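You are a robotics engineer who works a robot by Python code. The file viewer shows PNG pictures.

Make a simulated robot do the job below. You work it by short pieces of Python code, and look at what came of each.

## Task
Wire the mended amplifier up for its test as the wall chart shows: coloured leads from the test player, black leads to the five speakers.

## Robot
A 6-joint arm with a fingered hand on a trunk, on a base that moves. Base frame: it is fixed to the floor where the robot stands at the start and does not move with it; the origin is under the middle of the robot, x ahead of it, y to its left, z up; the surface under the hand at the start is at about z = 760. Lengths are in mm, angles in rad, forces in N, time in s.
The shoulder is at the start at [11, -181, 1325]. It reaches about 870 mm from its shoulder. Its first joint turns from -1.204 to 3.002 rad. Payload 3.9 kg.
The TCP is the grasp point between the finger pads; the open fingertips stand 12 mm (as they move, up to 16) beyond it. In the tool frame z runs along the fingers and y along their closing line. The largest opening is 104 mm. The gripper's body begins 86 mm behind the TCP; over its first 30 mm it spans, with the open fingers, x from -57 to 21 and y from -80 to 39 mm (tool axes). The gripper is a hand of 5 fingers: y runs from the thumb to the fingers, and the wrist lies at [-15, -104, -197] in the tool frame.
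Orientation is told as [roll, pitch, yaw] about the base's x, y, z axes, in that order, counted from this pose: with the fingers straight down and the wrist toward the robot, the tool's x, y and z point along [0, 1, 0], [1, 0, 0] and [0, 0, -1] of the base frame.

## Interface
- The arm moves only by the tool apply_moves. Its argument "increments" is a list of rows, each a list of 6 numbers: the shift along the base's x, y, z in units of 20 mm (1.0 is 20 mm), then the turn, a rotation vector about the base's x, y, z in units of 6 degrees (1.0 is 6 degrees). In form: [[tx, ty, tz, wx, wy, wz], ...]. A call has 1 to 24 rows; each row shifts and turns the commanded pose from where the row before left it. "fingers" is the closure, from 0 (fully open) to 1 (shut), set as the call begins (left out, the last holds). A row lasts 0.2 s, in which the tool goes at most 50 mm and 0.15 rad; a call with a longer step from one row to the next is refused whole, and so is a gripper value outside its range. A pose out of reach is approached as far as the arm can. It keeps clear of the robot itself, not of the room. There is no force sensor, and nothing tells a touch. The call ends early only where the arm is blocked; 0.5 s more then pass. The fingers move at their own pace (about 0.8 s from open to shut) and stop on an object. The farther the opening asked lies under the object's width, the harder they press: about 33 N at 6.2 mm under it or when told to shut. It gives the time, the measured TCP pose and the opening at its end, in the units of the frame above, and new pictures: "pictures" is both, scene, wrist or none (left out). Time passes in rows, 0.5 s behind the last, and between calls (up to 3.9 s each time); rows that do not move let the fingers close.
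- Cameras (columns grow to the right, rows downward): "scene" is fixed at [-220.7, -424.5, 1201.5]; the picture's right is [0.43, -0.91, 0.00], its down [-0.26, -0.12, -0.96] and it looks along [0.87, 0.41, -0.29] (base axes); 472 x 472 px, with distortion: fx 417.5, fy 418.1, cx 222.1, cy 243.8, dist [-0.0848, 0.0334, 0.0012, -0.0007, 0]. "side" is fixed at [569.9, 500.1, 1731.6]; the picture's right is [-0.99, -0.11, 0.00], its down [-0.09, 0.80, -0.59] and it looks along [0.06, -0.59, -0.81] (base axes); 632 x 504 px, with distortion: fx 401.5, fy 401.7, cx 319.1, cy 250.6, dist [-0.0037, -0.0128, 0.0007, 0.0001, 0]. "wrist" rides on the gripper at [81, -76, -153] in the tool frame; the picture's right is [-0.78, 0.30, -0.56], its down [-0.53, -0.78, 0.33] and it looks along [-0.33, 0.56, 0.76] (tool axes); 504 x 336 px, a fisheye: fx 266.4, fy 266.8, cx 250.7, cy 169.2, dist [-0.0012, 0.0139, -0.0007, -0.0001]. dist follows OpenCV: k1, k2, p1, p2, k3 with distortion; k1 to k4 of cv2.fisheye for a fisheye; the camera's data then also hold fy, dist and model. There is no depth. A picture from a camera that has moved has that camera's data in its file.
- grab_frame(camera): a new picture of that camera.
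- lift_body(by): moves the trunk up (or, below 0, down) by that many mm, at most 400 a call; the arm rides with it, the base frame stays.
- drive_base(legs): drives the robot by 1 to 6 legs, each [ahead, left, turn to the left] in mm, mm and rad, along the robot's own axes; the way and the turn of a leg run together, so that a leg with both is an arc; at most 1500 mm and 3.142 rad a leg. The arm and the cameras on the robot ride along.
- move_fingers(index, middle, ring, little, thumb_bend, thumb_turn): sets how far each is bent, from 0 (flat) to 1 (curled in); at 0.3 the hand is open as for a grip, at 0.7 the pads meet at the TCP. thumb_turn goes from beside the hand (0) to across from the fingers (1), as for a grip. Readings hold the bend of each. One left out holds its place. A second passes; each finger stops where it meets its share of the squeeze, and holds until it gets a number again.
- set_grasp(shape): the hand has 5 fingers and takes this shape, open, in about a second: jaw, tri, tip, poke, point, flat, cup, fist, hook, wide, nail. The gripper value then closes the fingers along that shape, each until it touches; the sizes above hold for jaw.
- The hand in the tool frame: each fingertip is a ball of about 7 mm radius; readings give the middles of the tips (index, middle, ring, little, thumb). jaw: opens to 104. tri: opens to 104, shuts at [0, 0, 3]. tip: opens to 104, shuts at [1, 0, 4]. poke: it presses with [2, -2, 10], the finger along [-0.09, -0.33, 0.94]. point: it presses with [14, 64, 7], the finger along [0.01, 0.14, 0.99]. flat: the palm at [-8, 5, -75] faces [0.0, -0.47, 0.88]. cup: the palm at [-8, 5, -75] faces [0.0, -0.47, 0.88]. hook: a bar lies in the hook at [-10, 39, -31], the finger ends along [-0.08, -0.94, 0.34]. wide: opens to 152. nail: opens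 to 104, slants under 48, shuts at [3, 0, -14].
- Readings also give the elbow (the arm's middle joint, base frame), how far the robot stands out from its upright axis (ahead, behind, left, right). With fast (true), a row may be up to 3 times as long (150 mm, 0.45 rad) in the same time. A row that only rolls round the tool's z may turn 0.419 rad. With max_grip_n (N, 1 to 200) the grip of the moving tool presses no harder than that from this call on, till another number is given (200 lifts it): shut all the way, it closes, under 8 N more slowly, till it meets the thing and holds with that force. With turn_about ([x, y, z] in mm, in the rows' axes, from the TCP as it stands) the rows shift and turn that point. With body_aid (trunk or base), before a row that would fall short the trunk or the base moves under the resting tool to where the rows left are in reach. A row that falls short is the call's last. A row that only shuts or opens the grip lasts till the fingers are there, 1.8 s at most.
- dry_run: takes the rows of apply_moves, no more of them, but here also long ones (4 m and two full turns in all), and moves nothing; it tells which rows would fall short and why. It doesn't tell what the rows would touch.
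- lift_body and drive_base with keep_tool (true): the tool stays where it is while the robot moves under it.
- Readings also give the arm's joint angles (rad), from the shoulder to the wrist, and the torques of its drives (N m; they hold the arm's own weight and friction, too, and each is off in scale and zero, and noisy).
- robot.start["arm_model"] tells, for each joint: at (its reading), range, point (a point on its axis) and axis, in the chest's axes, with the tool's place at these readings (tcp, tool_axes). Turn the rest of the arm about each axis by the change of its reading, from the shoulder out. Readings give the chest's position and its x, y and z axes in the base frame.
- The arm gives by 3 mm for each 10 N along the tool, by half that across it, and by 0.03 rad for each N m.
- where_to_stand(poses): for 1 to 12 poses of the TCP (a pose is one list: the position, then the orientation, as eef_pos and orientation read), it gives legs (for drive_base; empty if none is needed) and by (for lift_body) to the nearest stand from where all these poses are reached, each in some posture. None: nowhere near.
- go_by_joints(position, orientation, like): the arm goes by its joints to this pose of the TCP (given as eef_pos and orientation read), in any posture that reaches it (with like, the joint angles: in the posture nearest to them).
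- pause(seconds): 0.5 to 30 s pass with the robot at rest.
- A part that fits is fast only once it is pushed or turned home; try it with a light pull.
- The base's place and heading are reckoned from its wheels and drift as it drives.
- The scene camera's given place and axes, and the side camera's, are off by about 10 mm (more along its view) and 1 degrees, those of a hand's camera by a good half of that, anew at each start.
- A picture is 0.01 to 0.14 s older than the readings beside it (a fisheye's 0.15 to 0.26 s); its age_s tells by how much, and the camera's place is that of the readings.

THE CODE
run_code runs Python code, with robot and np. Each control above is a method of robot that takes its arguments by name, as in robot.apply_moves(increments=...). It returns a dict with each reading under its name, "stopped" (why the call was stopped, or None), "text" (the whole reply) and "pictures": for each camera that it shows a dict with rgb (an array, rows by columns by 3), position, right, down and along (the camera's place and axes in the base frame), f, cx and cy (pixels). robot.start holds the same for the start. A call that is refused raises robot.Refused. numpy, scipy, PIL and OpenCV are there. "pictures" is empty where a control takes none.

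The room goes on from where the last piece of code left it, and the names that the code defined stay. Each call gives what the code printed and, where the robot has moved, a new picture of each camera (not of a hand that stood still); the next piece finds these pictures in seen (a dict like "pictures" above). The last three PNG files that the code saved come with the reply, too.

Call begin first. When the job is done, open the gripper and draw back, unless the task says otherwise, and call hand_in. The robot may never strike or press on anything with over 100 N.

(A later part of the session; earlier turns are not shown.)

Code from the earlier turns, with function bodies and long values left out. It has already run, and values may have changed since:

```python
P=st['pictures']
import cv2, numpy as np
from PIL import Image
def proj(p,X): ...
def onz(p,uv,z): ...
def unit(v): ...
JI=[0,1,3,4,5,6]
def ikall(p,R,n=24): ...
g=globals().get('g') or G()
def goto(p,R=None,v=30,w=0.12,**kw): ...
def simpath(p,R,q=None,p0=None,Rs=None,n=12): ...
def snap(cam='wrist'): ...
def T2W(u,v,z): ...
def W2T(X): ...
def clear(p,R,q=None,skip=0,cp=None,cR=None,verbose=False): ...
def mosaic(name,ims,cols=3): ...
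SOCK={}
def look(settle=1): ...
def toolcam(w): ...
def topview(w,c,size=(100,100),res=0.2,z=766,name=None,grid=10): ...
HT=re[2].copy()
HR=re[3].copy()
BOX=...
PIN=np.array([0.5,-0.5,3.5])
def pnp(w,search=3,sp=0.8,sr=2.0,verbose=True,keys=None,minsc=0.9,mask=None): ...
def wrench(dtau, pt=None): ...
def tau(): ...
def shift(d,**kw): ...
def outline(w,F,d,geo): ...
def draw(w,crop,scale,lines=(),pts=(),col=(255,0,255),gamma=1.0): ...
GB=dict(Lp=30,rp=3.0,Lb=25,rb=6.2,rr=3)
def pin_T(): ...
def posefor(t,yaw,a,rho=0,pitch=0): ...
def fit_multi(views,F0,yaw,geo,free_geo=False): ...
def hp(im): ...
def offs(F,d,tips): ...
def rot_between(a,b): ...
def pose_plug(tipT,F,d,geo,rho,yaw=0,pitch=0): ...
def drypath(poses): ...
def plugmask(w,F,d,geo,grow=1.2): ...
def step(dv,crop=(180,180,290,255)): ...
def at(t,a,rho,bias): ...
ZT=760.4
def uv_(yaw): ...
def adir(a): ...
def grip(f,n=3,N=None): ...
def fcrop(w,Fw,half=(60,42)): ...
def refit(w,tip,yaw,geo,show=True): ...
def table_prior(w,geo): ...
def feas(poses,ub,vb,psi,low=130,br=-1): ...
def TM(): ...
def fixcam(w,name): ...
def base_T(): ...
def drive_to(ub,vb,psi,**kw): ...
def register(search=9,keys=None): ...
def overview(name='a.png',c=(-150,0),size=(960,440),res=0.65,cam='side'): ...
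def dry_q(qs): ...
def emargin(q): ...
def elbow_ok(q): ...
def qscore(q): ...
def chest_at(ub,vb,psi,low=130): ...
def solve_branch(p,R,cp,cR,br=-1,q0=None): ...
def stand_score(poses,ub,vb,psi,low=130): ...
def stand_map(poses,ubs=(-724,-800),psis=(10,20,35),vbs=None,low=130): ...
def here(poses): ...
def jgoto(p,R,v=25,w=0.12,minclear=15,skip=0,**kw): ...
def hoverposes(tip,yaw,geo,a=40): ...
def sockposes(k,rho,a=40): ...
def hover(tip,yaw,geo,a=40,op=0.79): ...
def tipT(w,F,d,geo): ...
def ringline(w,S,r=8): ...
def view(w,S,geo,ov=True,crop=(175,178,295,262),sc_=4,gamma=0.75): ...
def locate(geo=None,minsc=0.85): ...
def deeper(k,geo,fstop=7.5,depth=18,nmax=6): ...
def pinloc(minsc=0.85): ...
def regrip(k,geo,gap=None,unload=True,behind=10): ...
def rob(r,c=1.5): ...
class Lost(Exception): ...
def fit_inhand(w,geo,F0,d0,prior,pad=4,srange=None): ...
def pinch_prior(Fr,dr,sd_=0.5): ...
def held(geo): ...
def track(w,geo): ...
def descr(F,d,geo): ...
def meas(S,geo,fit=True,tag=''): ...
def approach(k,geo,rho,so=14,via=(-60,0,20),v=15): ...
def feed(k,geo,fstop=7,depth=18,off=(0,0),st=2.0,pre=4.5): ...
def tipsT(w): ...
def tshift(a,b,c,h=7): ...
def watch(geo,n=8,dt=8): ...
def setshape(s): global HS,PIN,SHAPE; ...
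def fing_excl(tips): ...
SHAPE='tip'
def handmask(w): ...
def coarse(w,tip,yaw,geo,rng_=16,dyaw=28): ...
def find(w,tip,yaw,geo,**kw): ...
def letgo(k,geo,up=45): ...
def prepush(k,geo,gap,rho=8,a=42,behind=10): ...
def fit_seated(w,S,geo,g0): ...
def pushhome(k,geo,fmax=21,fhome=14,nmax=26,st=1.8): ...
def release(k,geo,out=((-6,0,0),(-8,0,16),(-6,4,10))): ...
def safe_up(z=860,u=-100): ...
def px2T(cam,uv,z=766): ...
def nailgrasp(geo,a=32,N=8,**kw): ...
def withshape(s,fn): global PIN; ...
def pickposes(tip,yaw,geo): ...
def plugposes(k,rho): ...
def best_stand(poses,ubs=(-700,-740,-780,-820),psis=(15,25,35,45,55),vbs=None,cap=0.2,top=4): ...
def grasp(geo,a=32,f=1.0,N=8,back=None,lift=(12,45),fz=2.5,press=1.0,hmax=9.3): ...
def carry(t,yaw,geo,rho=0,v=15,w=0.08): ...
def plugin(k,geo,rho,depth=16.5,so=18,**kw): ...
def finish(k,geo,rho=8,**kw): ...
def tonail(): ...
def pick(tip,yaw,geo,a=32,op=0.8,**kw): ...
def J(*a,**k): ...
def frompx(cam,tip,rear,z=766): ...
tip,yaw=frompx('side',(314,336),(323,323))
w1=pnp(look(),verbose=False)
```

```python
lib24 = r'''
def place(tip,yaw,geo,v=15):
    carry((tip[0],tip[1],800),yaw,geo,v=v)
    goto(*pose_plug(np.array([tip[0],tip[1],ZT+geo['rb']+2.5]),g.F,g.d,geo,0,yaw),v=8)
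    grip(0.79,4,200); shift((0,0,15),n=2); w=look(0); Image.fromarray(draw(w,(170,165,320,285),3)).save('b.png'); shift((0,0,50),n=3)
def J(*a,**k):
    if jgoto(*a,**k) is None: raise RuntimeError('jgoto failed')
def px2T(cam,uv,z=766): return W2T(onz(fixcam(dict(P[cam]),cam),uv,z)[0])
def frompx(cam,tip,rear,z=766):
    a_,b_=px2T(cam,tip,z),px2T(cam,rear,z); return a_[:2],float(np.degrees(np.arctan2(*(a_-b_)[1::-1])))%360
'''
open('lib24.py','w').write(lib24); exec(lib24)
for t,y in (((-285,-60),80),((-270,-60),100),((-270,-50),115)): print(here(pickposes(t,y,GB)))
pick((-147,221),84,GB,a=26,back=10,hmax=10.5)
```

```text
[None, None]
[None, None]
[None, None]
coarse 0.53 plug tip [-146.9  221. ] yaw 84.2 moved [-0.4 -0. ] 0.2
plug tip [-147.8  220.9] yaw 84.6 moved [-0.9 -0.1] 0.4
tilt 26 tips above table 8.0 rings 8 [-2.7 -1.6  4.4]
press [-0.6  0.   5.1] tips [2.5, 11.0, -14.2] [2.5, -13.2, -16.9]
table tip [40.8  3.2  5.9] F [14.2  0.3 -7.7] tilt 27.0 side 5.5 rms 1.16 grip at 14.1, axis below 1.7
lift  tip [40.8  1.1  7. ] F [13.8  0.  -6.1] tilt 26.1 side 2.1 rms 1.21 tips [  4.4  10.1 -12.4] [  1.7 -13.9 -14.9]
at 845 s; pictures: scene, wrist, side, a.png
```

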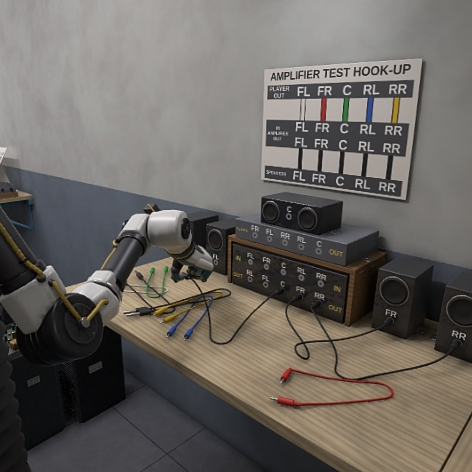

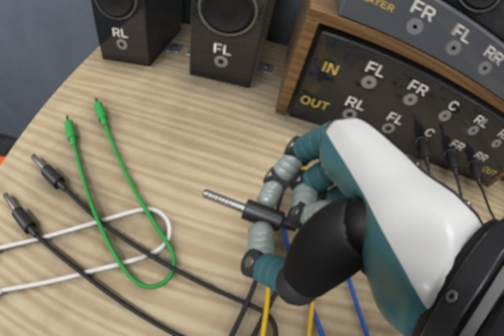

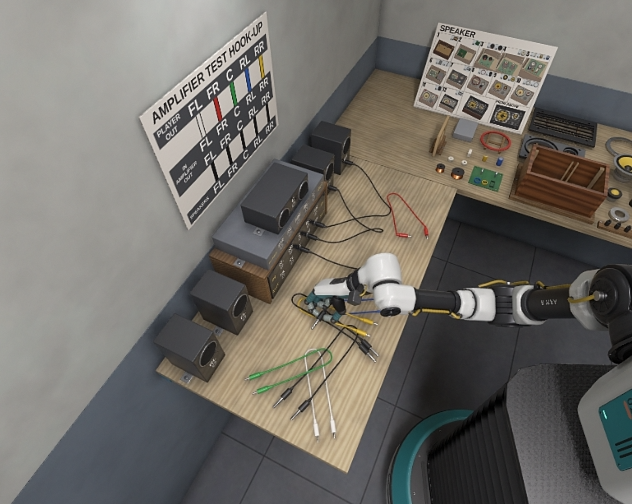

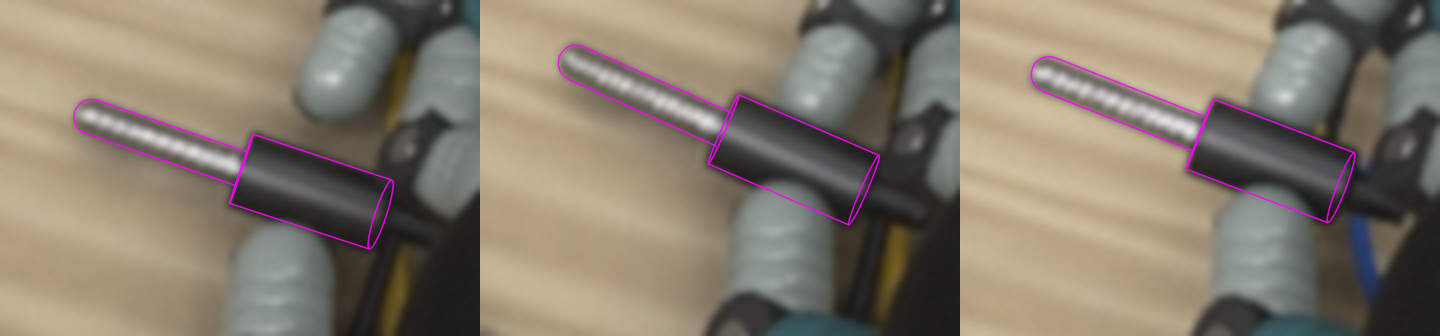

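```python
GS=dict(Lp=14,rp=1.75,Lb=25,rb=5.4,rr=3,pre=0.85,rel=0.82,push=0.965)
park=pickposes((-285,-60),80,GB)
best_stand(park)
best_stand(pickposes((-292,25),208,GS)+plugposes('iRL',10),ubs=(-660,-700,-740,-780),psis=(35,45,55,65,75))
best_stand(pickposes((-287,117),183,GS)+plugposes('iRR',10),ubs=(-660,-700,-740,-780),psis=(25,35,45,55,65));
```

```text
here -9.00 [-750.  274.   24.]
[(0.24, -780, 80.0, 15), (0.34, -820, 80.0, 15), (0.27, -820, 20.0, 25), (0.25, -820, 20.0, 15)]
here -9.00 [-750.  274.   24.]
[(0.01, -700, 160.0, 35), (0.03, -740, 40.0, 45), (0.01, -660, 100.0, 35), (0.01, -780, -20.0, 55)]
here -9.00 [-750.  274.   24.]
[(0.16, -740, 90.0, 35), (0.12, -780, 150.0, 35), (0.15, -780, 30.0, 45), (0.09, -700, 210.0, 25)]
at 845 s; pictures: none, as the robot has not moved
```

```python
shift((-40,0,25),n=3); drive_to(-790,80,17); print(pin_T()); register()
place((-285,-60),80,GB)
ps=pickposes((-292,25),208,GS)
best_stand(ps,ubs=(-660,-700,-740),psis=(35,45,55,65,75,85))
overview('a.png',c=(-170,0),size=(700,400),res=0.7);
```

```text
base [-794.    82.1   17.4]
[-245.72  -72.32  847.01]
pnp ['iFL', 'iFR', 'iC', 'iRL', 'iRR', 'oRL', 'oFL', 'sFL'] rms 0.04 max 0.08 d(uvz) [-2.69 -4.7  -0.81] rot [ 2.3 -1.   3.1] sd [0.3  0.28 0.83]
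pnp ['iFL', 'iFR', 'iC', 'iRL', 'iRR', 'oRL', 'oFL', 'sFL'] rms 0.04 max 0.07 d(uvz) [-0.19 -0.16 -0.56] rot [ 2.1 -0.5 -0.4] sd [0.29 0.26 0.64]
frame -19.764238483109665 [ 709.42 -171.1     0.13] base [-797.3   75.8   17.5]
carry tip [40.2  3.1  7.6] F [13.8  0.5 -6.5] tilt 28.1 side 4.9 rms 0.95
here -9.00 [-797.   76.   18.]
[(0.24, -740, 150.0, 45), (0.28, -700, 90.0, 45), (0.41, -740, 30.0, 55), (0.41, -660, 90.0, 45)]
at 859 s; pictures: scene, wrist, side, b.png, a.png
```

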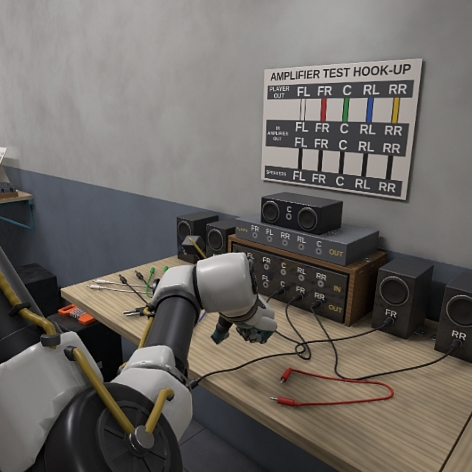

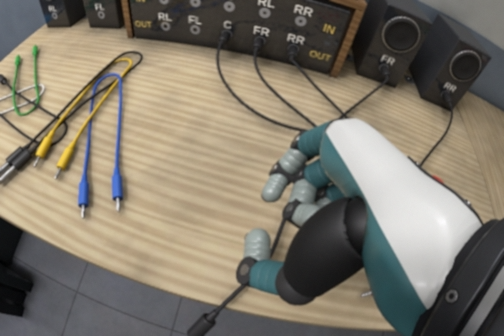

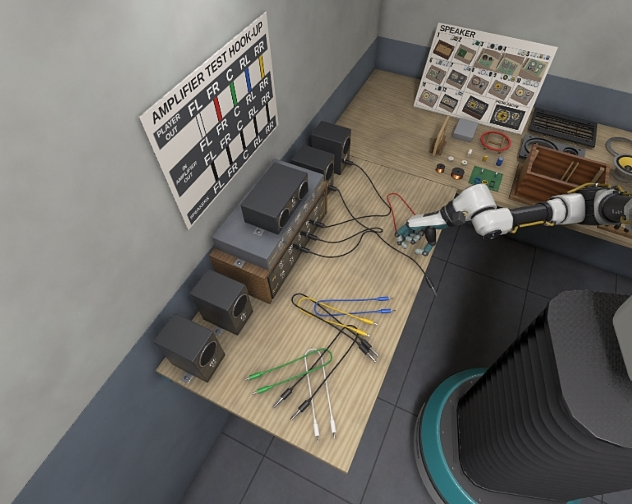

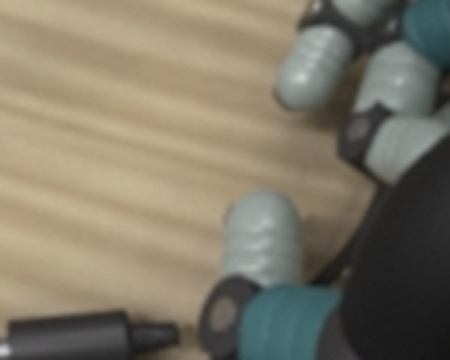

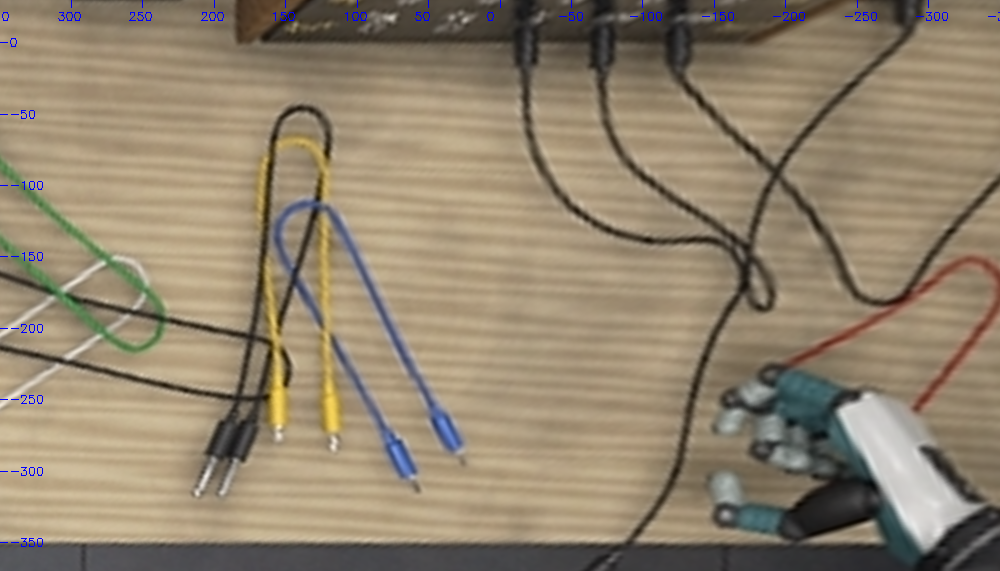

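```python
J(*posefor((-220,-40,880),100,25))
print(stand_score(pickposes((-292,25),208,GS),-730,60,50))
drive_to(-730,60,50); register()
tonail(); w=hover((-292,25),208,GS,a=32,op=0.82); find(w,(-292,25),208,GS); im0=g.im
w=pnp(w,verbose=False); F,d,ge=fit_multi([w],T2W(*g.FT),g.yw,GS,True)
mosaic('a.png',[im0,draw(w,fcrop(w,T2W(*g.FT)),4)],2)
```

```text
0.31168794841385705
base [-732.8   61.8   50.2]
pnp ['sRL'] rms 0.0 max 0.0 d(uvz) [ 1.53 -0.56  1.36] rot [-0.  -0.4 -0.3] sd [10.66  6.75  9.58]
too few rings
coarse 0.41 [-299.3   22.3] 212.0 plug tip [-297.7   23.5] yaw 209.6 moved [1.6 1.2] -2.4
[-285.97   30.5   764.75] yaw 210.14788525401835 pitch 1.4059226368564701 {'Lp': 13.4, 'rp': 1.82, 'Lb': 25.91, 'rb': 5.79, 'rr': 3.0, 'pre': 0.85, 'rel': 0.82, 'push': 0.96} sd [0.16 0.28 0.6  0.28 0.54 0.1  0.1  0.03 0.04]
at 871 s; pictures: scene, wrist, side, a.png
```

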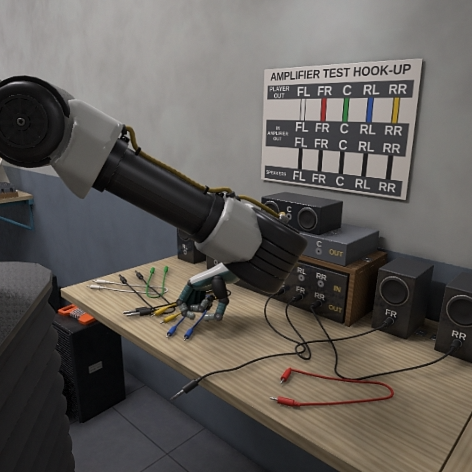

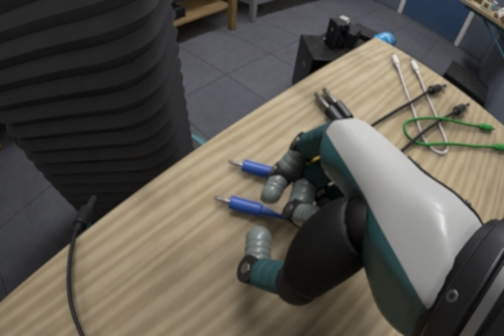

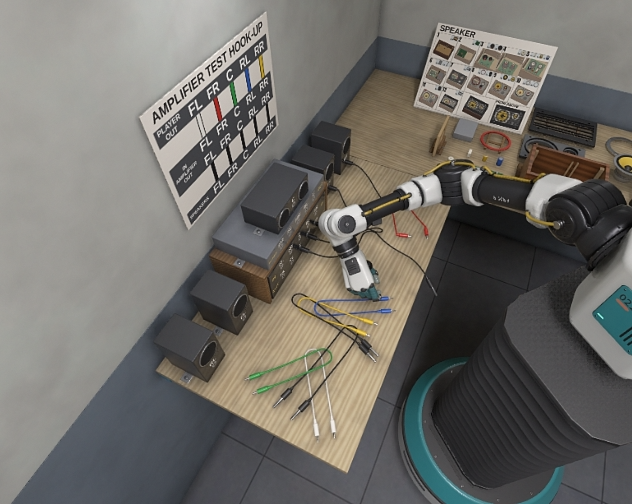

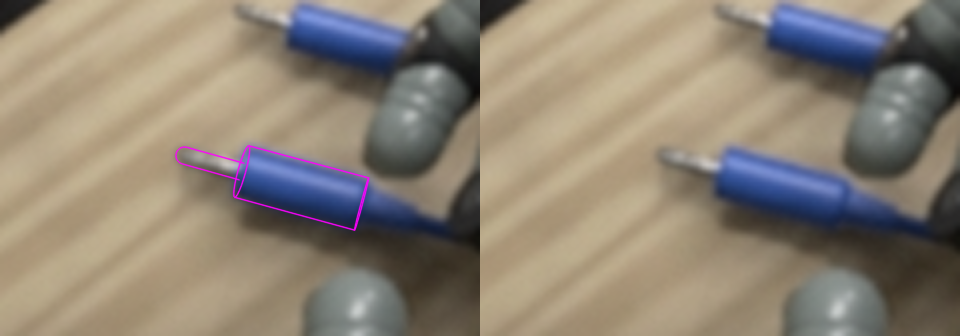

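```python
lib25 = r'''
def grasp(geo,a=32,f=1.0,N=8,back=None,lift=(12,45),fz=2.5,press=1.0,hmax=9.3):
    back=geo['Lb']/2 if back is None else back
    FT,yw=g.FT,g.yw; c=FT-back*uv_(yw); ims=[]
    goto(*posefor((c[0],c[1],788),yw,a),v=10); goto(*posefor((c[0],c[1],778),yw,a),v=6)
    w=look(); tip,yw2=refit(w,(FT+geo['Lp']*uv_(yw))[:2],yw,geo); ims.append(g.im)
    if np.linalg.norm(g.FT-FT)>4.5: print('fit jumped'); mosaic('a.png',ims); return False
    c=g.FT-back*uv_(yw2); t0=tau(); goto(*posefor((c[0],c[1],777),yw2,a),v=6)
    def down():
        t1=tau()
        for k in range(12):
            shift((0,0,-(2.0 if pin_T()[2]>772 else 1.0))); Fz=wrench(tau()-t1)
            if Fz[2]>fz+0.5: break
        wp=pnp(look(0),verbose=False); h=W2T(wp['p']+wp['R']@PIN)[2]-ZT; print('tilt',a,'tips above table %.1f'%h,'rings',wp['nr'],Fz.round(1))
        return h<hmax+(0 if wp['nr']>=3 else 0.7)
    ok=down()
    if not ok:
        shift((0,0,3)); grip(geo['pre']+0.015,3,N); ok=down()
    for tr in range(2):
        if ok: break
        shift((0,0,5)); a-=3; goto(*posefor((c[0],c[1],pin_T()[2]),yw2,a),v=6); ok=down()
    if not ok: mosaic('a.png',ims+[draw(look(0),(185,175,305,259),4)]); shift((0,0,20),n=2); return False
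    grip(geo['pre']+0.015,2,N); shift((0,0,-press)); grip(f,5,N); print('tips',g.r['fingertips'][0],g.r['fingertips'][4])
    wb=look(0); a0=adir(a); wp=pnp(wb,verbose=False)
    if wp['nr']>=3: wb=wp
    g.FA,g.dA,s=fit_inhand(wb,geo,PIN+a0*back+2*np.array([-a0[2],0,a0[0]]),a0,table_prior(wb,geo)); g.F,g.d=g.FA.copy(),g.dA.copy(); g.wtab=wb
    print('table',descr(g.F,g.d,geo),offs(g.F,g.d,wb['tips'])); ims.append(draw(wb,(185,175,305,259),4,outline(toolcam(wb),g.F,g.d,geo))); mosaic('a.png',ims)
    for dz in lift:
        shift((0,0,dz),n=3); w=look(0); track(w,geo); t=w['tips']
    print('lift ',descr(g.F,g.d,geo),'tips',t[0],t[4])
    ims.append(draw(w,(185,175,305,259),4,outline(toolcam(w),g.F,g.d,geo))); mosaic('a.png',ims); g.gims=ims
    return True
'''
open('lib25.py','w').write(lib25); exec(lib25)
GS.update(Lp=13.7,rp=1.8,Lb=25.3,rb=5.55,rr=3.8)
refit(w,(-297.7,23.5),209.6,GS); grasp(GS,back=14)
```

```text
plug tip [-297.4   23.5] yaw 209.5 moved [ 0.3 -0. ] -0.1
plug tip [-296.5   22.8] yaw 210.6 moved [ 0.9 -0.7] 1.1
tilt 32 tips above table 13.7 rings 0 [ 0.5 -1.   4. ]
tilt 32 tips above table 7.4 rings 0 [1.6 0.2 5.1]
tips [4.0, 8.8, -14.1] [3.4, -10.6, -15.9]
table tip [26.2 -3.6  0.8] F [14.6 -3.  -6.5] tilt 32.3 side -2.7 rms 1.47 grip at 13.9, axis below 1.4
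lift  tip [25.2 -3.7  2.1] F [13.8 -2.9 -5.3] tilt 32.9 side -3.6 rms 1.46 tips [  4.    8.8 -14.1] [  3.2 -11.8 -14.5]
at 888 s; pictures: scene, wrist, side, a.png
```

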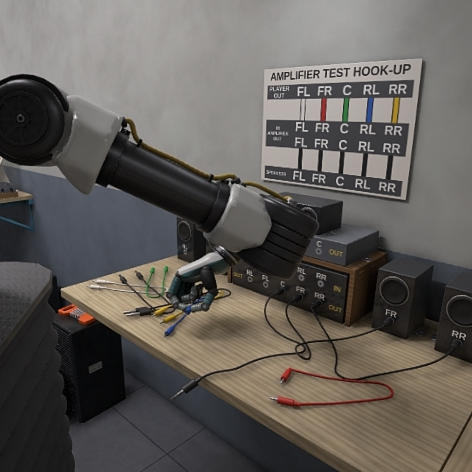

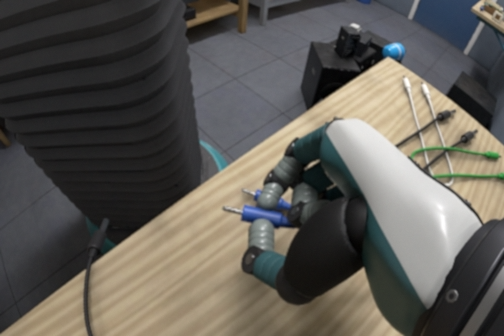

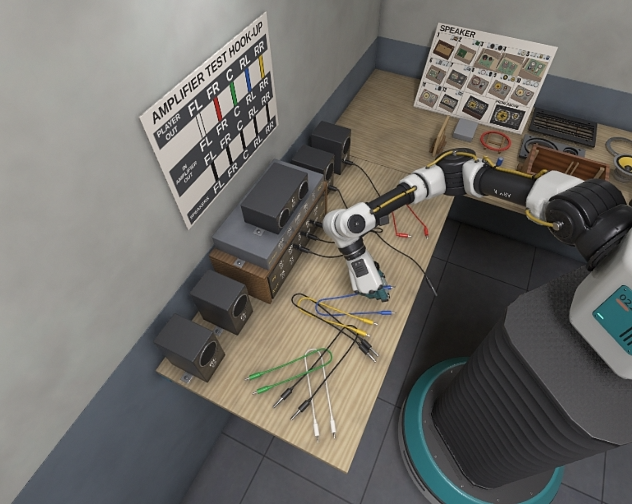

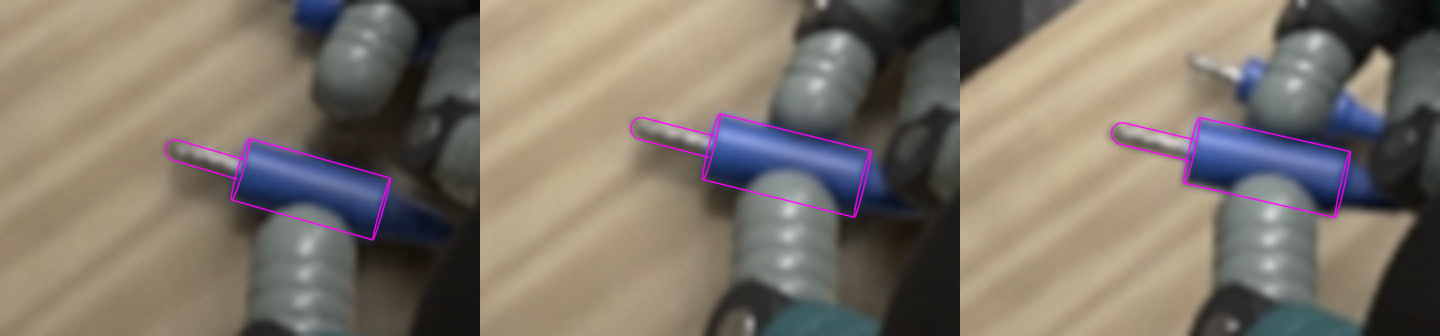

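```python
st_=best_stand(plugposes('iRL',10)+pickposes((-130,0),70,GS)[:1],psis=(25,35,45))
for t,y in (((-240,20,850),165),((-170,20,860),115)):
    print(here([pose_plug(np.array(t,float),g.F,g.d,GS,0,y)]))
carry((-240,20,850),165,GS)
```

```text
here -9.00 [-733.   62.   50.]
[(0.21, -780, 70.0, 35), (0.27, -740, 70.0, 25), (0.22, -780, 10.0, 35), (0.19, -820, 10.0, 45)]
[None]
[None]
jgoto: no good posture None
Traceback (most recent call last):
  File "code91", line 5, in <module>
    carry((-240,20,850),165,GS)
    ~~~~~^^^^^^^^^^^^^^^^^^^^^^
RuntimeError: no path
at 888 s; pictures: none, as the robot has not moved
```

```python
PP=lambda t,y,geo=GS,rho=0: pose_plug(np.array(t,float),g.F,g.d,geo,rho,y)
mid=((-265,30,835),183)
print(here([PP(*mid)]),[round(stand_score([PP(*mid)],-733-47*s,62+8*s,50-15*s),2) for s in (0.5,1)])
print([round(stand_score([PP(t,y)],-780,70,35),2) for t,y in (((-220,30,840),150),((-170,30,845),110),((-120,10,850),60))])
carry(*mid,GS)
b=g.r['robot x, y, heading']; 
drive_to(-780,70,35,keep_tool=True); print(pin_T()); track(look(0),GS)
carry((-200,30,840),135,GS); carry((-130,20,850),70,GS); register()
```

```text
[None] [0.49, 0.15]
[np.float64(0.56), np.float64(0.37), 0.54]
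jgoto: no good posture None
Traceback (most recent call last):
  File "code92", line 6, in <module>
    carry(*mid,GS)
    ~~~~~^^^^^^^^^
RuntimeError: no path
at 888 s; pictures: none, as the robot has not moved
```

```python
print(g.q[JI])
p,R=PP(*mid)
for ok,q in simpath(p,R,n=6): print(ok,q[JI])
for s in (0,0.5,1):
    cp,cR=chest_at(-733-47*s,62+8*s,50-15*s); print(s,[x[JI].round(2).tolist() for x in ikall(cR.T@(p-cp),cR.T@R,20)])
```

```text
[-0.05  1.11  1.74  1.92 -1.62 -0.87]
True [-0.09  1.17  1.71  1.98 -1.54 -0.88]
True [-0.15  1.24  1.7   2.05 -1.43 -0.87]
True [-0.22  1.32  1.69  2.14 -1.31 -0.87]
True [-0.3   1.41  1.69  2.26 -1.19 -0.89]
True [-0.41  1.52  1.67  2.42 -1.06 -0.95]
True [-0.62  1.73  1.62  2.78 -0.92 -1.15]
0 [[-0.77, 1.55, 1.45, -0.39, 1.01, 1.74]]
0.5 [[0.1, 1.05, 1.58, 1.88, -1.49, -0.63], [-1.15, 2.31, 1.26, -2.69, -1.12, -1.67], [0.17, 0.93, 1.14, -1.38, 1.62, 2.13], [-1.13, 2.03, 1.41, 0.22, 1.01, 1.37]]
1 [[0.46, 0.72, 1.38, 1.55, -1.83, -0.65]]
at 888 s; pictures: none, as the robot has not moved
```

```python
print(stand_score([(g.p,g.R)],-756,66,43))
drive_to(-756,66,43,keep_tool=True); print(pin_T(),g.q[JI]); track(look(0),GS)
carry((-255,30,835),178,GS)
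drive_to(-780,70,35,keep_tool=True); print(pin_T(),g.q[JI]); track(look(0),GS)
carry((-200,30,840),135,GS); carry((-130,20,850),70,GS); register()
```

```text
-0.02107047235489265
base [-756.4   62.9   42.7]
[-271.57   37.12  821.95] [ 0.29  0.78  1.58  1.62 -2.01 -0.85]
carry tip [25.5 -4.5  1.9] F [13.8 -3.4 -5.2] tilt 31.0 side -4.2 rms 1.49
base [-779.8   70.8   35.4]
[-226.65   30.06  837.35] [ 0.44  0.74  1.43  1.54 -1.77 -0.62]
carry tip [27.  -3.1  1.6] F [14.9 -2.8 -4.8] tilt 27.9 side -1.6 rms 1.46
carry tip [28.3 -3.9 -1.4] F [15.4 -3.4 -6. ] tilt 19.7 side -2.0 rms 5.78
pnp ['iFL', 'iFR', 'iC', 'iRL', 'iRR', 'oRL', 'oFL', 'pFR', 'pFL', 'pRR', 'pRL', 'pC', 'sFL'] rms 0.06 max 0.12 d(uvz) [-0.3   0.13 -0.59] rot [ 1.9  2.2 -3.9] sd [0.07 0.08 0.12]
pnp ['iFL', 'iFR', 'iC', 'iRL', 'iRR', 'oRL', 'oFL', 'pFR', 'pFL', 'pRR', 'pRL', 'pC', 'sFL'] rms 0.06 max 0.12 d(uvz) [ 0.07  0.04 -0.54] rot [1.7 2.  0.4] sd [0.07 0.08 0.12]
frame -19.563826953449027 [ 709.73 -170.89    0.13] base [-779.8   73.2   35.2]
at 904 s; pictures: scene, wrist, side
```

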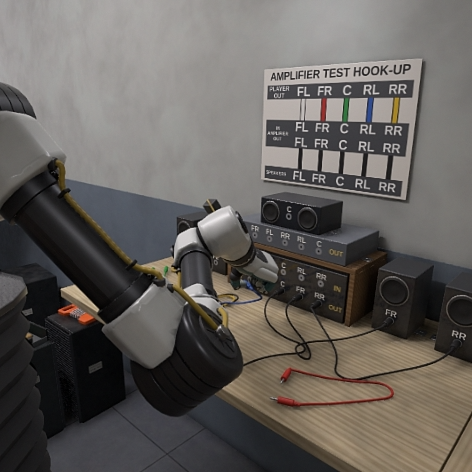

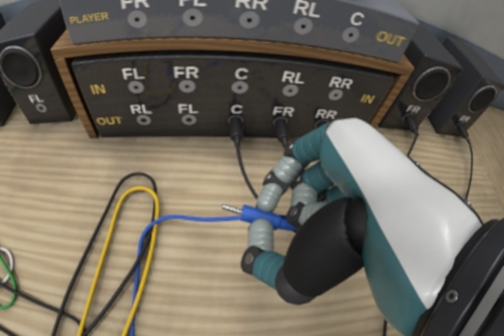

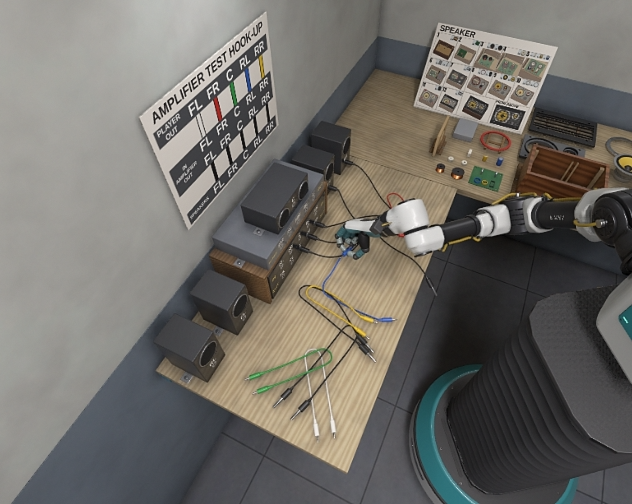

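```python
lib26 = r'''
def track(w,geo,strict=False):
    if not held(geo): raise Lost('fingers shut: '+str(g.r['fingertips']))
    F,d,s=fit_inhand(w,geo,g.F,g.d,pinch_prior(g.FA,g.dA,0.3))
    if s.rms>geo.get('rmsmax',2.2):
        print('poor fit %.2f, kept the old pose'%s.rms); g.bad=True
        Image.fromarray(draw(w,(160,170,310,280),4,outline(toolcam(w),g.F,g.d,geo))).save('c.png'); return
    g.bad=False
    if np.linalg.norm(F-g.FA)>6 or d@g.dA<0.95:
        Image.fromarray(draw(w,(160,170,310,280),4,outline(toolcam(w),F,d,geo))).save('c.png'); raise Lost('plug moved: '+descr(F,d,geo))
    g.F,g.d=F,d
def held(geo):
    t=np.array(g.r['fingertips']); return np.linalg.norm(t[0]-t[4])>2*geo['rb']+5
PP=lambda t,y,geo,rho=0: pose_plug(np.array(t,float),g.F,g.d,geo,rho,y)
'''
open('lib26.py','w').write(lib26); exec(lib26)
g.F,g.d=np.array([14.2,-3.2,-5.1]),unit(np.array([25.8,-4,1.9])-np.array([14.2,-3.2,-5.1]))
carry((-80,-45,855),15,GS,5)
S=SOCK['iRL']; ps=pose_plug(S+[8,0,0],g.F,g.d,GS,10); print(clear(*ps,skip=4),here([ps]))
approach('iRL',GS,10,so=22,via=None)
```

```text
poor fit 2.53, kept the old pose
carry tip [25.9 -4.   2. ] F [14.2 -3.2 -5.1] tilt 31.1 side -3.4 rms 2.53
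(8.3, 'spkC', 20) [np.float64(0.32)]
 rings 6 tip [27.4 -3.7  0.9] F [15.1 -3.3 -5.3] tilt 26.7 side -1.7 rms 1.79 | rel [-33.6  -2.    1.4] ang [-2.5  4. ]
 rings 6 tip [27.3 -3.4  0.7] F [15.2 -3.3 -5.7] tilt 27.8 side -0.3 rms 1.66 | rel [-23.1  -0.6   1.2] ang [-1.1 -1.5]
 rings 4 tip [27.2 -3.3  0.9] F [15.1 -3.2 -5.5] tilt 27.7 side -0.3 rms 1.70 | rel [-22.2  -0.4  -1. ] ang [-1.1 -1.6]
 rings 5 tip [26.4 -2.7  2. ] F [14.5 -2.9 -4.8] tilt 29.9 side 0.8 rms 1.78 | rel [-21.8  -0.2  -1.1] ang [-1.8 -3.8]
at 912 s; pictures: scene, wrist, side, c.png, a.png
```

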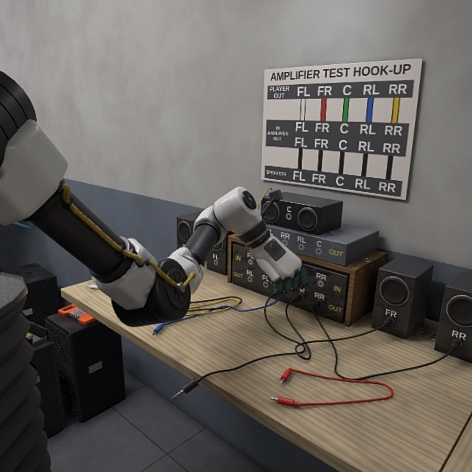

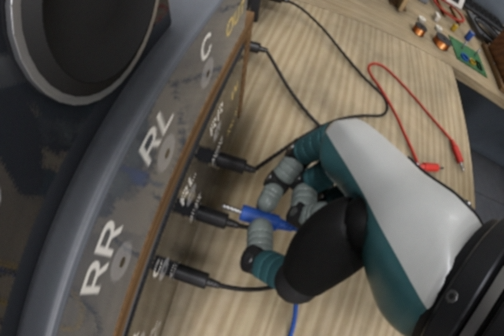

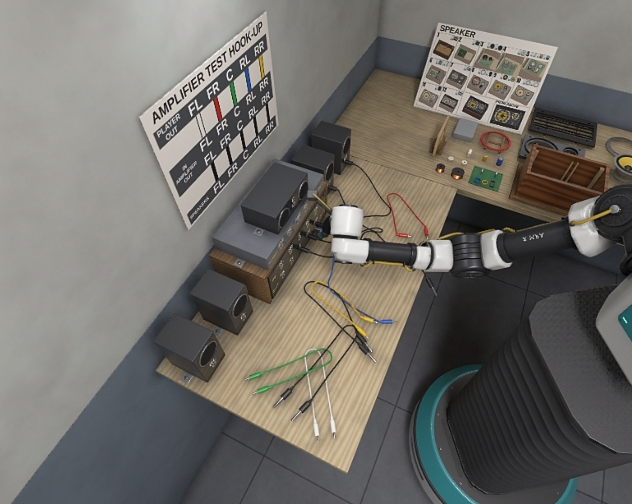

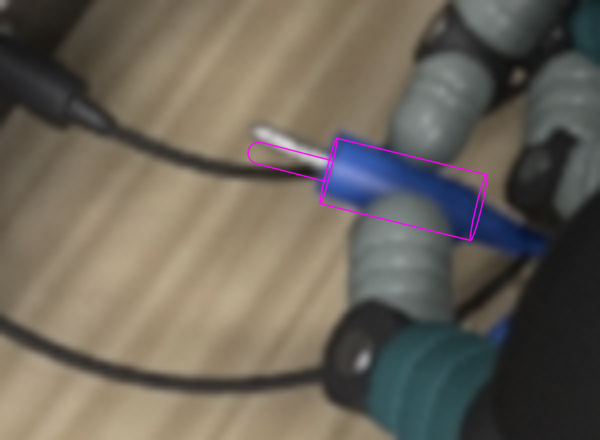

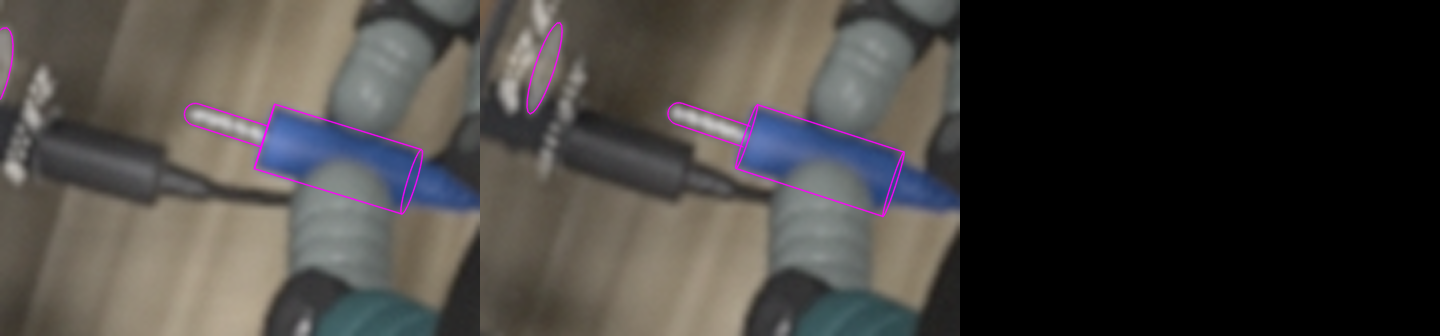

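```python
lib27 = r'''
def feed(k,geo,fstop=6,depth=18,off=(0,0),st=2.0,pre=4.5,fblock=2.5,show=(1,3)):
    S=SOCK[k]; rel=g.rel; ims=g.ims; off=np.array([0,off[0],off[1]],float)
    shift(np.array([-pre,0,0])+off-rel,n=2); w,rel,ang=meas(S,geo,False); t0=tau(); g.t0=t0
    if np.hypot(*(rel-off)[1:])>0.6 and w['nr']: shift(np.array([0.3,-(rel-off)[1]*0.8,-(rel-off)[2]*0.8])); w,rel,ang=meas(S,geo,False)
    ims.append(view(w,S,geo,False)); log=[]; g.fw=[w]
    for it in range(24):
        c=np.clip(-(rel-off)*0.5,-0.7,0.7); shift((st,c[1],c[2])); w=locate(geo,0.8); rel=tipT(w,g.F,g.d,geo)-S; Fz=wrench(tau()-t0); g.fw.append(w)
        log.append('%.1f(%.1f,%.1f):%.1f'%(*rel,-Fz[0]))
        if it in show: ims.append(view(w,S,geo,False))
        if Fz[0]<-fstop or rel[0]>depth or (Fz[0]<-fblock and rel[0]<max(2.5,geo['Lp']*0.15)) or not held(geo): break
    print(' '.join(log),'rings',w['nr']); ims.append(view(w,S,geo,False)); mosaic('a.png',ims); g.rel=rel; return rel,Fz
'''
open('lib27.py','w').write(lib27); exec(lib27)
g.ims=[]; rel,Fz=feed('iRL',GS,depth=7,st=1.2,fblock=2,fstop=5)
mosaic('a.png',[draw(w,(185,185,275,240),5,gamma=0.7) for w in g.fw[::2][:5]+g.fw[-1:]],3)
```

```text
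rings 0  | rel [-5.3 -0.  -0.6] ang [-1.8 -3.5]
-3.9(0.2,-1.1):-0.5 -2.8(0.0,-0.4):-0.4 -2.1(-0.4,0.2):-0.8 -0.5(1.3,0.1):-0.6 0.9(-0.6,-1.0):-0.8 1.5(-0.4,0.7):0.7 2.5(-0.6,0.9):0.7 4.3(0.3,-0.5):0.7 6.0(0.5,-1.0):1.2 6.2(-0.5,0.2):1.0 8.0(0.2,0.5):1.5 rings 0
at 923 s; pictures: scene, wrist, side, a.png
```

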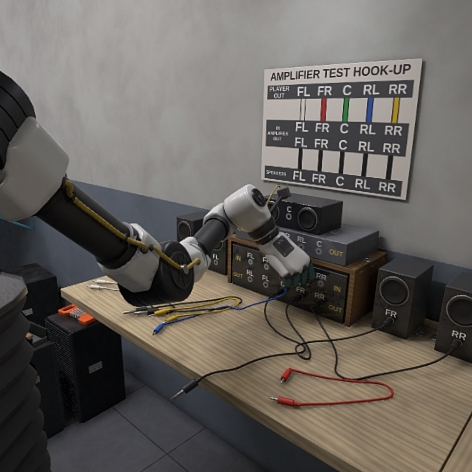

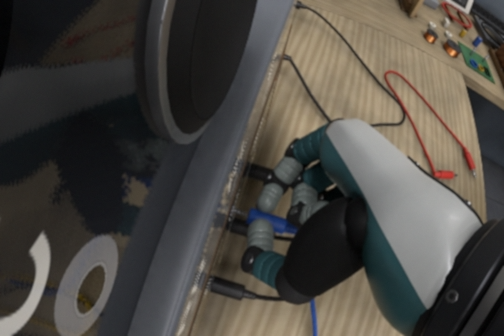

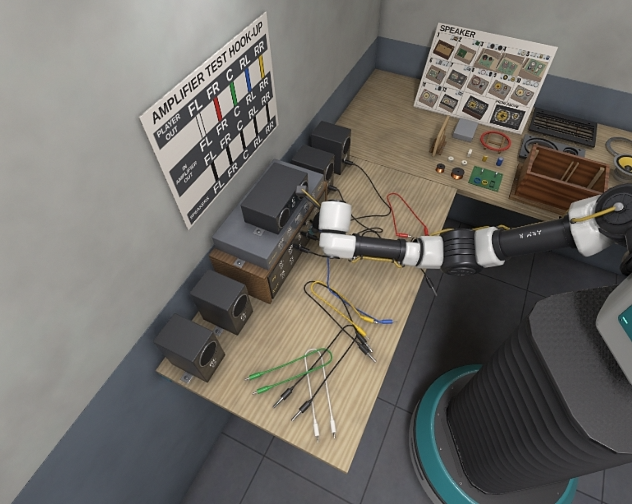

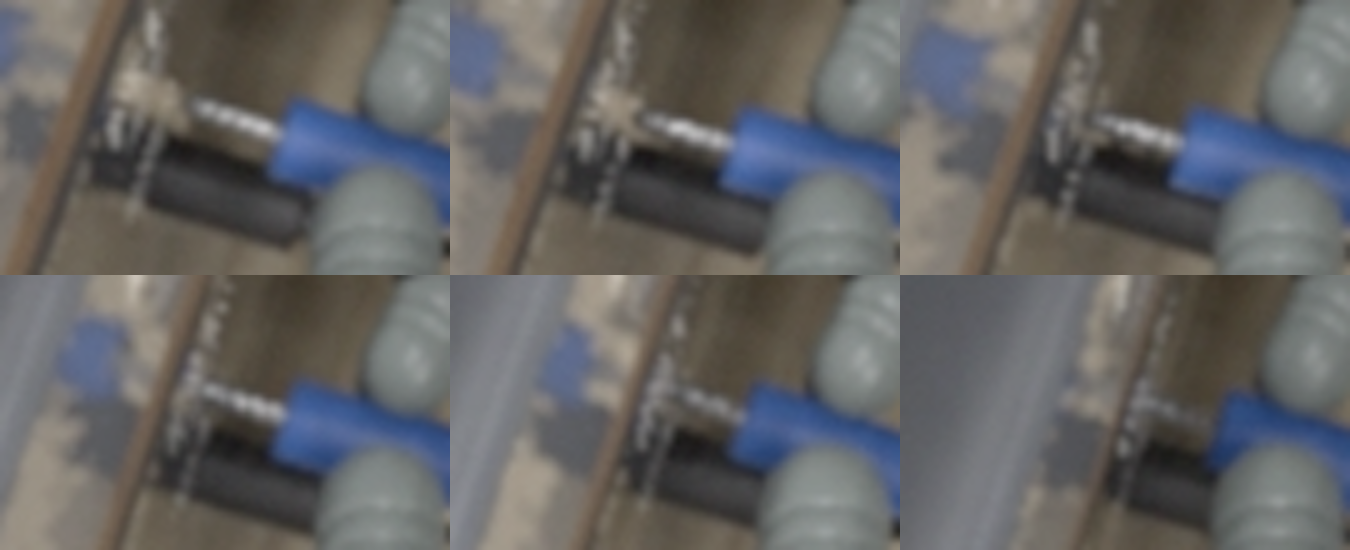

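```python
import inspect
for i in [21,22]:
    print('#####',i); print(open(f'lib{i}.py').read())
print(GS,GB,SHAPE,PIN,BOX,HT,HR)
print(g.r['text'])
print(descr(g.F,g.d,GS),descr(g.FA,g.dA,GS),g.rel,g.bias)
mosaic('a.png',g.ims)
w=snap('wrist'); Image.fromarray(w['rgb']).resize((1260,840),Image.BICUBIC).save('b.png')
```

```text
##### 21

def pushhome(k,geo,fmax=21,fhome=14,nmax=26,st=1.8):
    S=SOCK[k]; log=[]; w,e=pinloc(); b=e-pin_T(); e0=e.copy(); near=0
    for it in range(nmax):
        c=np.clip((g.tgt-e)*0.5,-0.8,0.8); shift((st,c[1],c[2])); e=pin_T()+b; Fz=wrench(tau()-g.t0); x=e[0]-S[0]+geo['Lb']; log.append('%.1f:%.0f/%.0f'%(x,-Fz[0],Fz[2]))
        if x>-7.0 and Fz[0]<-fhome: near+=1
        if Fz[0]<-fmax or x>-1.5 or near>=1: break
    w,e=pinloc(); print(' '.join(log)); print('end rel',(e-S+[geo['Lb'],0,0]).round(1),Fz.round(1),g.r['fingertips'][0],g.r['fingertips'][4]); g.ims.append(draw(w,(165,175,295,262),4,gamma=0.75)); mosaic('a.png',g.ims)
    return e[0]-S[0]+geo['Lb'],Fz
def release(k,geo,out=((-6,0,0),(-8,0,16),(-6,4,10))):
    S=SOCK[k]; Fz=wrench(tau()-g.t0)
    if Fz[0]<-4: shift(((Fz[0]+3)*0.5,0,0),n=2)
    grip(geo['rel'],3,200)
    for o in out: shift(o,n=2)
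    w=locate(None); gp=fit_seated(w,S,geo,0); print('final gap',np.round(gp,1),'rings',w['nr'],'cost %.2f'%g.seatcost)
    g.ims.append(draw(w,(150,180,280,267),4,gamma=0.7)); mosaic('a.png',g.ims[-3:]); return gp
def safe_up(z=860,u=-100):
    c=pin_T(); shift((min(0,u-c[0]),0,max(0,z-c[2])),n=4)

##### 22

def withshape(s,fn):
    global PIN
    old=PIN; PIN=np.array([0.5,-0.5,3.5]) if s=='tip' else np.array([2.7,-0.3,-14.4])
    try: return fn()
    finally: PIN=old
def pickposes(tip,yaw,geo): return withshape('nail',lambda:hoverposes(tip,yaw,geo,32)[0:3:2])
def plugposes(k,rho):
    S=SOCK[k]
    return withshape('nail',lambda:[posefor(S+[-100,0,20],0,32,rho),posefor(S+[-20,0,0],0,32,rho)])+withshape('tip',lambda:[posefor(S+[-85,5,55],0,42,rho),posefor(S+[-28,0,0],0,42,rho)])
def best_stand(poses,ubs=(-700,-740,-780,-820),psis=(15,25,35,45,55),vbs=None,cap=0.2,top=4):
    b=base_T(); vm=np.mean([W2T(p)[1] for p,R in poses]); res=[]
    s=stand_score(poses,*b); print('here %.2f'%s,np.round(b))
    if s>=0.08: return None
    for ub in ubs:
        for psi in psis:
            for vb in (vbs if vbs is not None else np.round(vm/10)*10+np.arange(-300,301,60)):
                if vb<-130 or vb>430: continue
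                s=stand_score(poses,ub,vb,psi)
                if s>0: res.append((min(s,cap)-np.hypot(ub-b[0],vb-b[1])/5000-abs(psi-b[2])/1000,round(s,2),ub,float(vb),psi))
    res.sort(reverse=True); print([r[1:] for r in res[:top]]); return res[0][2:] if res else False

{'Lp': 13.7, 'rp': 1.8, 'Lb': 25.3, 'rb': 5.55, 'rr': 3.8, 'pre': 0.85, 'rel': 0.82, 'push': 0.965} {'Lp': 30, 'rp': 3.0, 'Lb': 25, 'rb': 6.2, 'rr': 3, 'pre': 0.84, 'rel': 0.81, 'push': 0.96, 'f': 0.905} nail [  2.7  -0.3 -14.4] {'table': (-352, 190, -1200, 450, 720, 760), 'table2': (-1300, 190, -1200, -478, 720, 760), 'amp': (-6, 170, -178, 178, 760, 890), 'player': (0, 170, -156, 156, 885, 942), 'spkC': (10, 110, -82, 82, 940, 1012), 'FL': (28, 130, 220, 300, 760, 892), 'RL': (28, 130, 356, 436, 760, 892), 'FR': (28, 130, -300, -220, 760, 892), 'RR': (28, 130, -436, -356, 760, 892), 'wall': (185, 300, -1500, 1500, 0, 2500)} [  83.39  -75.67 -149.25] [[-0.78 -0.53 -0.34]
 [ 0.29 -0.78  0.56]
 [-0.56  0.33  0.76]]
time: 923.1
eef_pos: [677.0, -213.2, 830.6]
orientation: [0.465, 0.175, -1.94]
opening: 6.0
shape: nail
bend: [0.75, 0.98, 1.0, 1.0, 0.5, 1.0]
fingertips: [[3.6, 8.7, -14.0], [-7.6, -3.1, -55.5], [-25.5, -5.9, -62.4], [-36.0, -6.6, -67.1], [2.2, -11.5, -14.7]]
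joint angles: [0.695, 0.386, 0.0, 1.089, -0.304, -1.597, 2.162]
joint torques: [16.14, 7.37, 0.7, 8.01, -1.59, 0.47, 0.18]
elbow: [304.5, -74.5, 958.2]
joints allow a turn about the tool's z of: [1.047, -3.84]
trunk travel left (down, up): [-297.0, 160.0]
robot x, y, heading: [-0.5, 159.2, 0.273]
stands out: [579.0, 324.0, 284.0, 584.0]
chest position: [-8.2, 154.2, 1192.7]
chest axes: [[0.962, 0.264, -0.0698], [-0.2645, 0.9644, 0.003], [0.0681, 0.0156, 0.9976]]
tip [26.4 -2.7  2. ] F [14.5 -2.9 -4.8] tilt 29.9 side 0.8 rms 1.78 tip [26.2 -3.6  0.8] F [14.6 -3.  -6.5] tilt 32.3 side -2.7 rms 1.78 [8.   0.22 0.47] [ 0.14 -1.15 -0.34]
at 923 s; pictures: a.png, b.png
```

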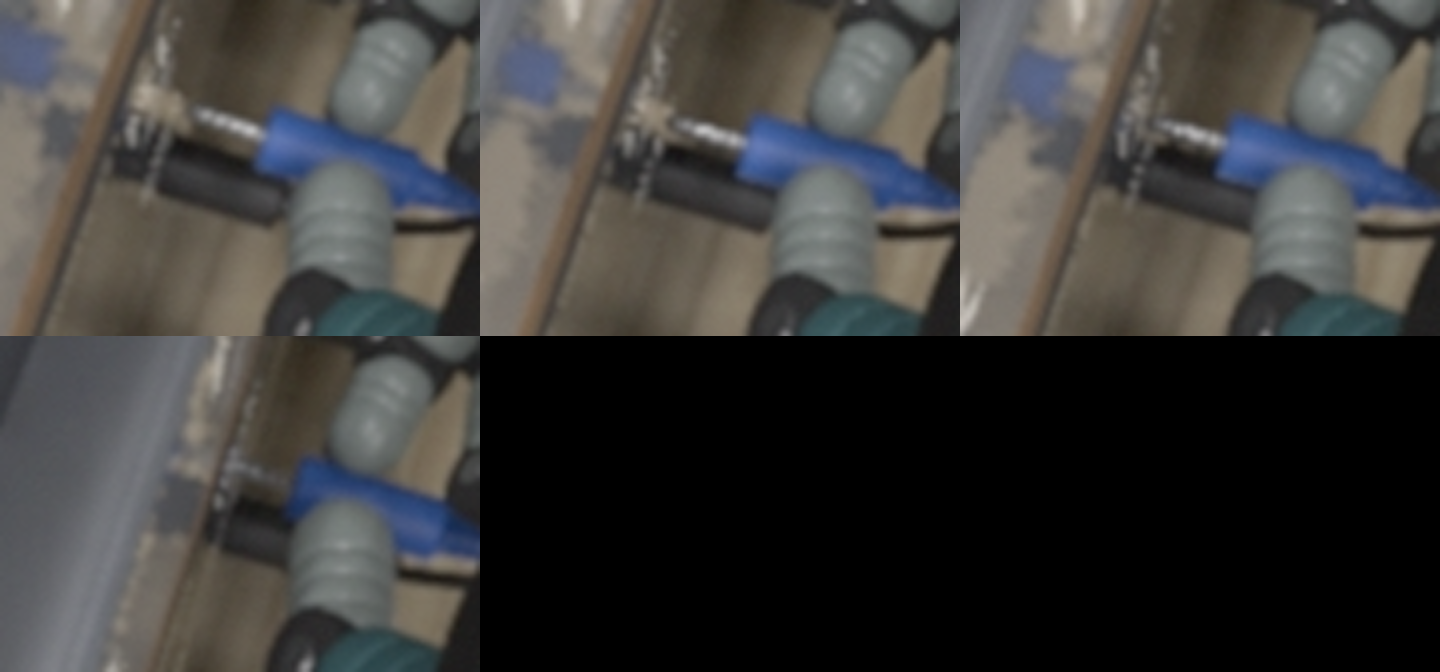

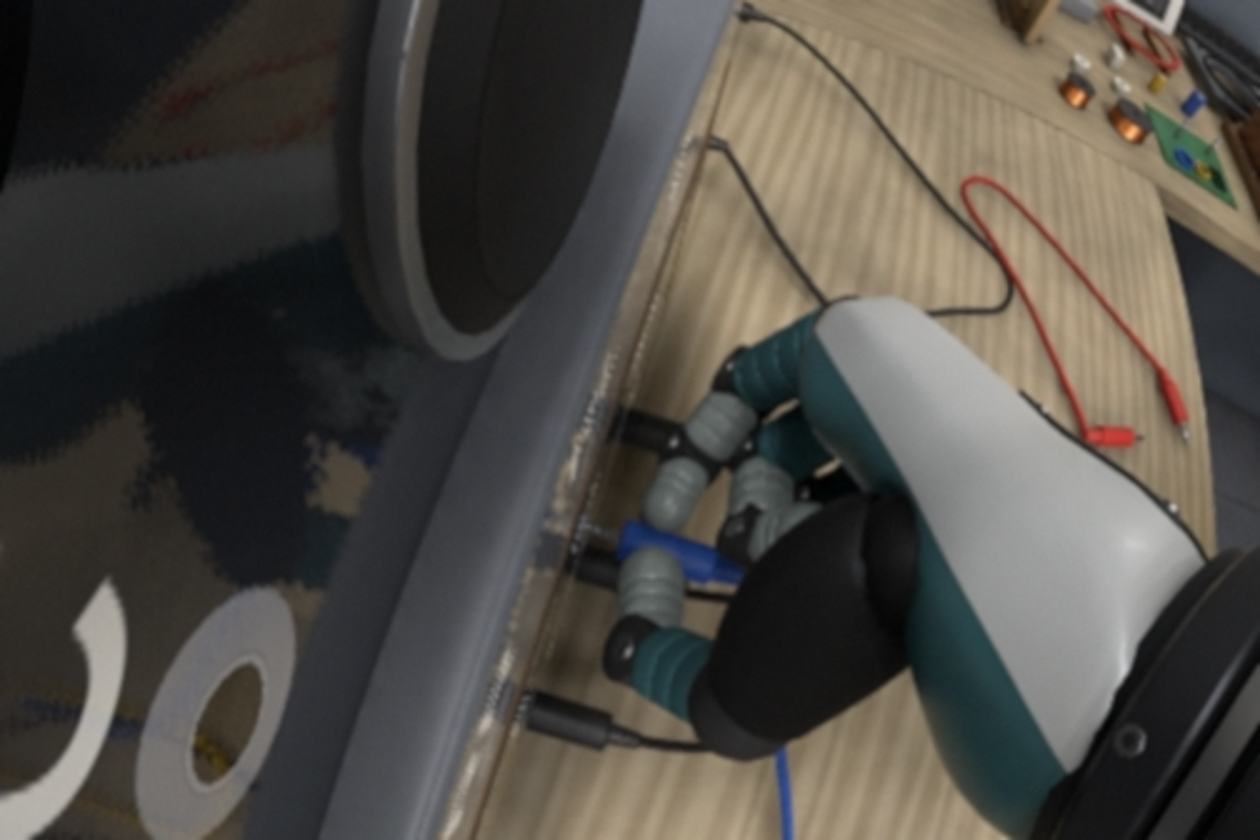

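```python
S=SOCK['iRL']
w=look(0)
ims=[]
for i,ww in enumerate(g.fw):
    ims.append(draw(ww,(215,190,305,250),5,gamma=0.8))
mosaic('a.png',ims,4)
F0=g.F-7*g.d
F,d,s=fit_inhand(w,GS,F0,g.d,pinch_prior(g.FA,g.dA,0.5))
print(descr(F,d,GS)); print(tipT(w,F,d,GS)-S, W2T(w['position']))
im1=draw(w,(215,190,305,250),8,outline(toolcam(w),F,d,GS)+[ringline(w,S)],gamma=0.8)
im2=draw(w,(215,190,305,250),8,gamma=0.8)
mosaic('b.png',[im1,im2],2)
for c in ('side','scene'):
    ws=fixcam(snap(c),c); q=proj(ws,T2W(*S))[0]; print(c,q)
    ims.append(draw(ws,(q[0]-45,q[1]-35,q[0]+45,q[1]+35),8,pts=[q]))
mosaic('c.png',ims[-2:],2)
```

```text
tip [23.6 -4.9 -3.6] F [11.2 -4.9 -9.3] tilt 24.6 side -0.2 rms 1.22
[2.92 3.06 4.92] [  -7.82   -6.29 1011.83]
side [307.56 224.96]
scene [300.85 277.24]
at 923 s; pictures: a.png, b.png, c.png
```

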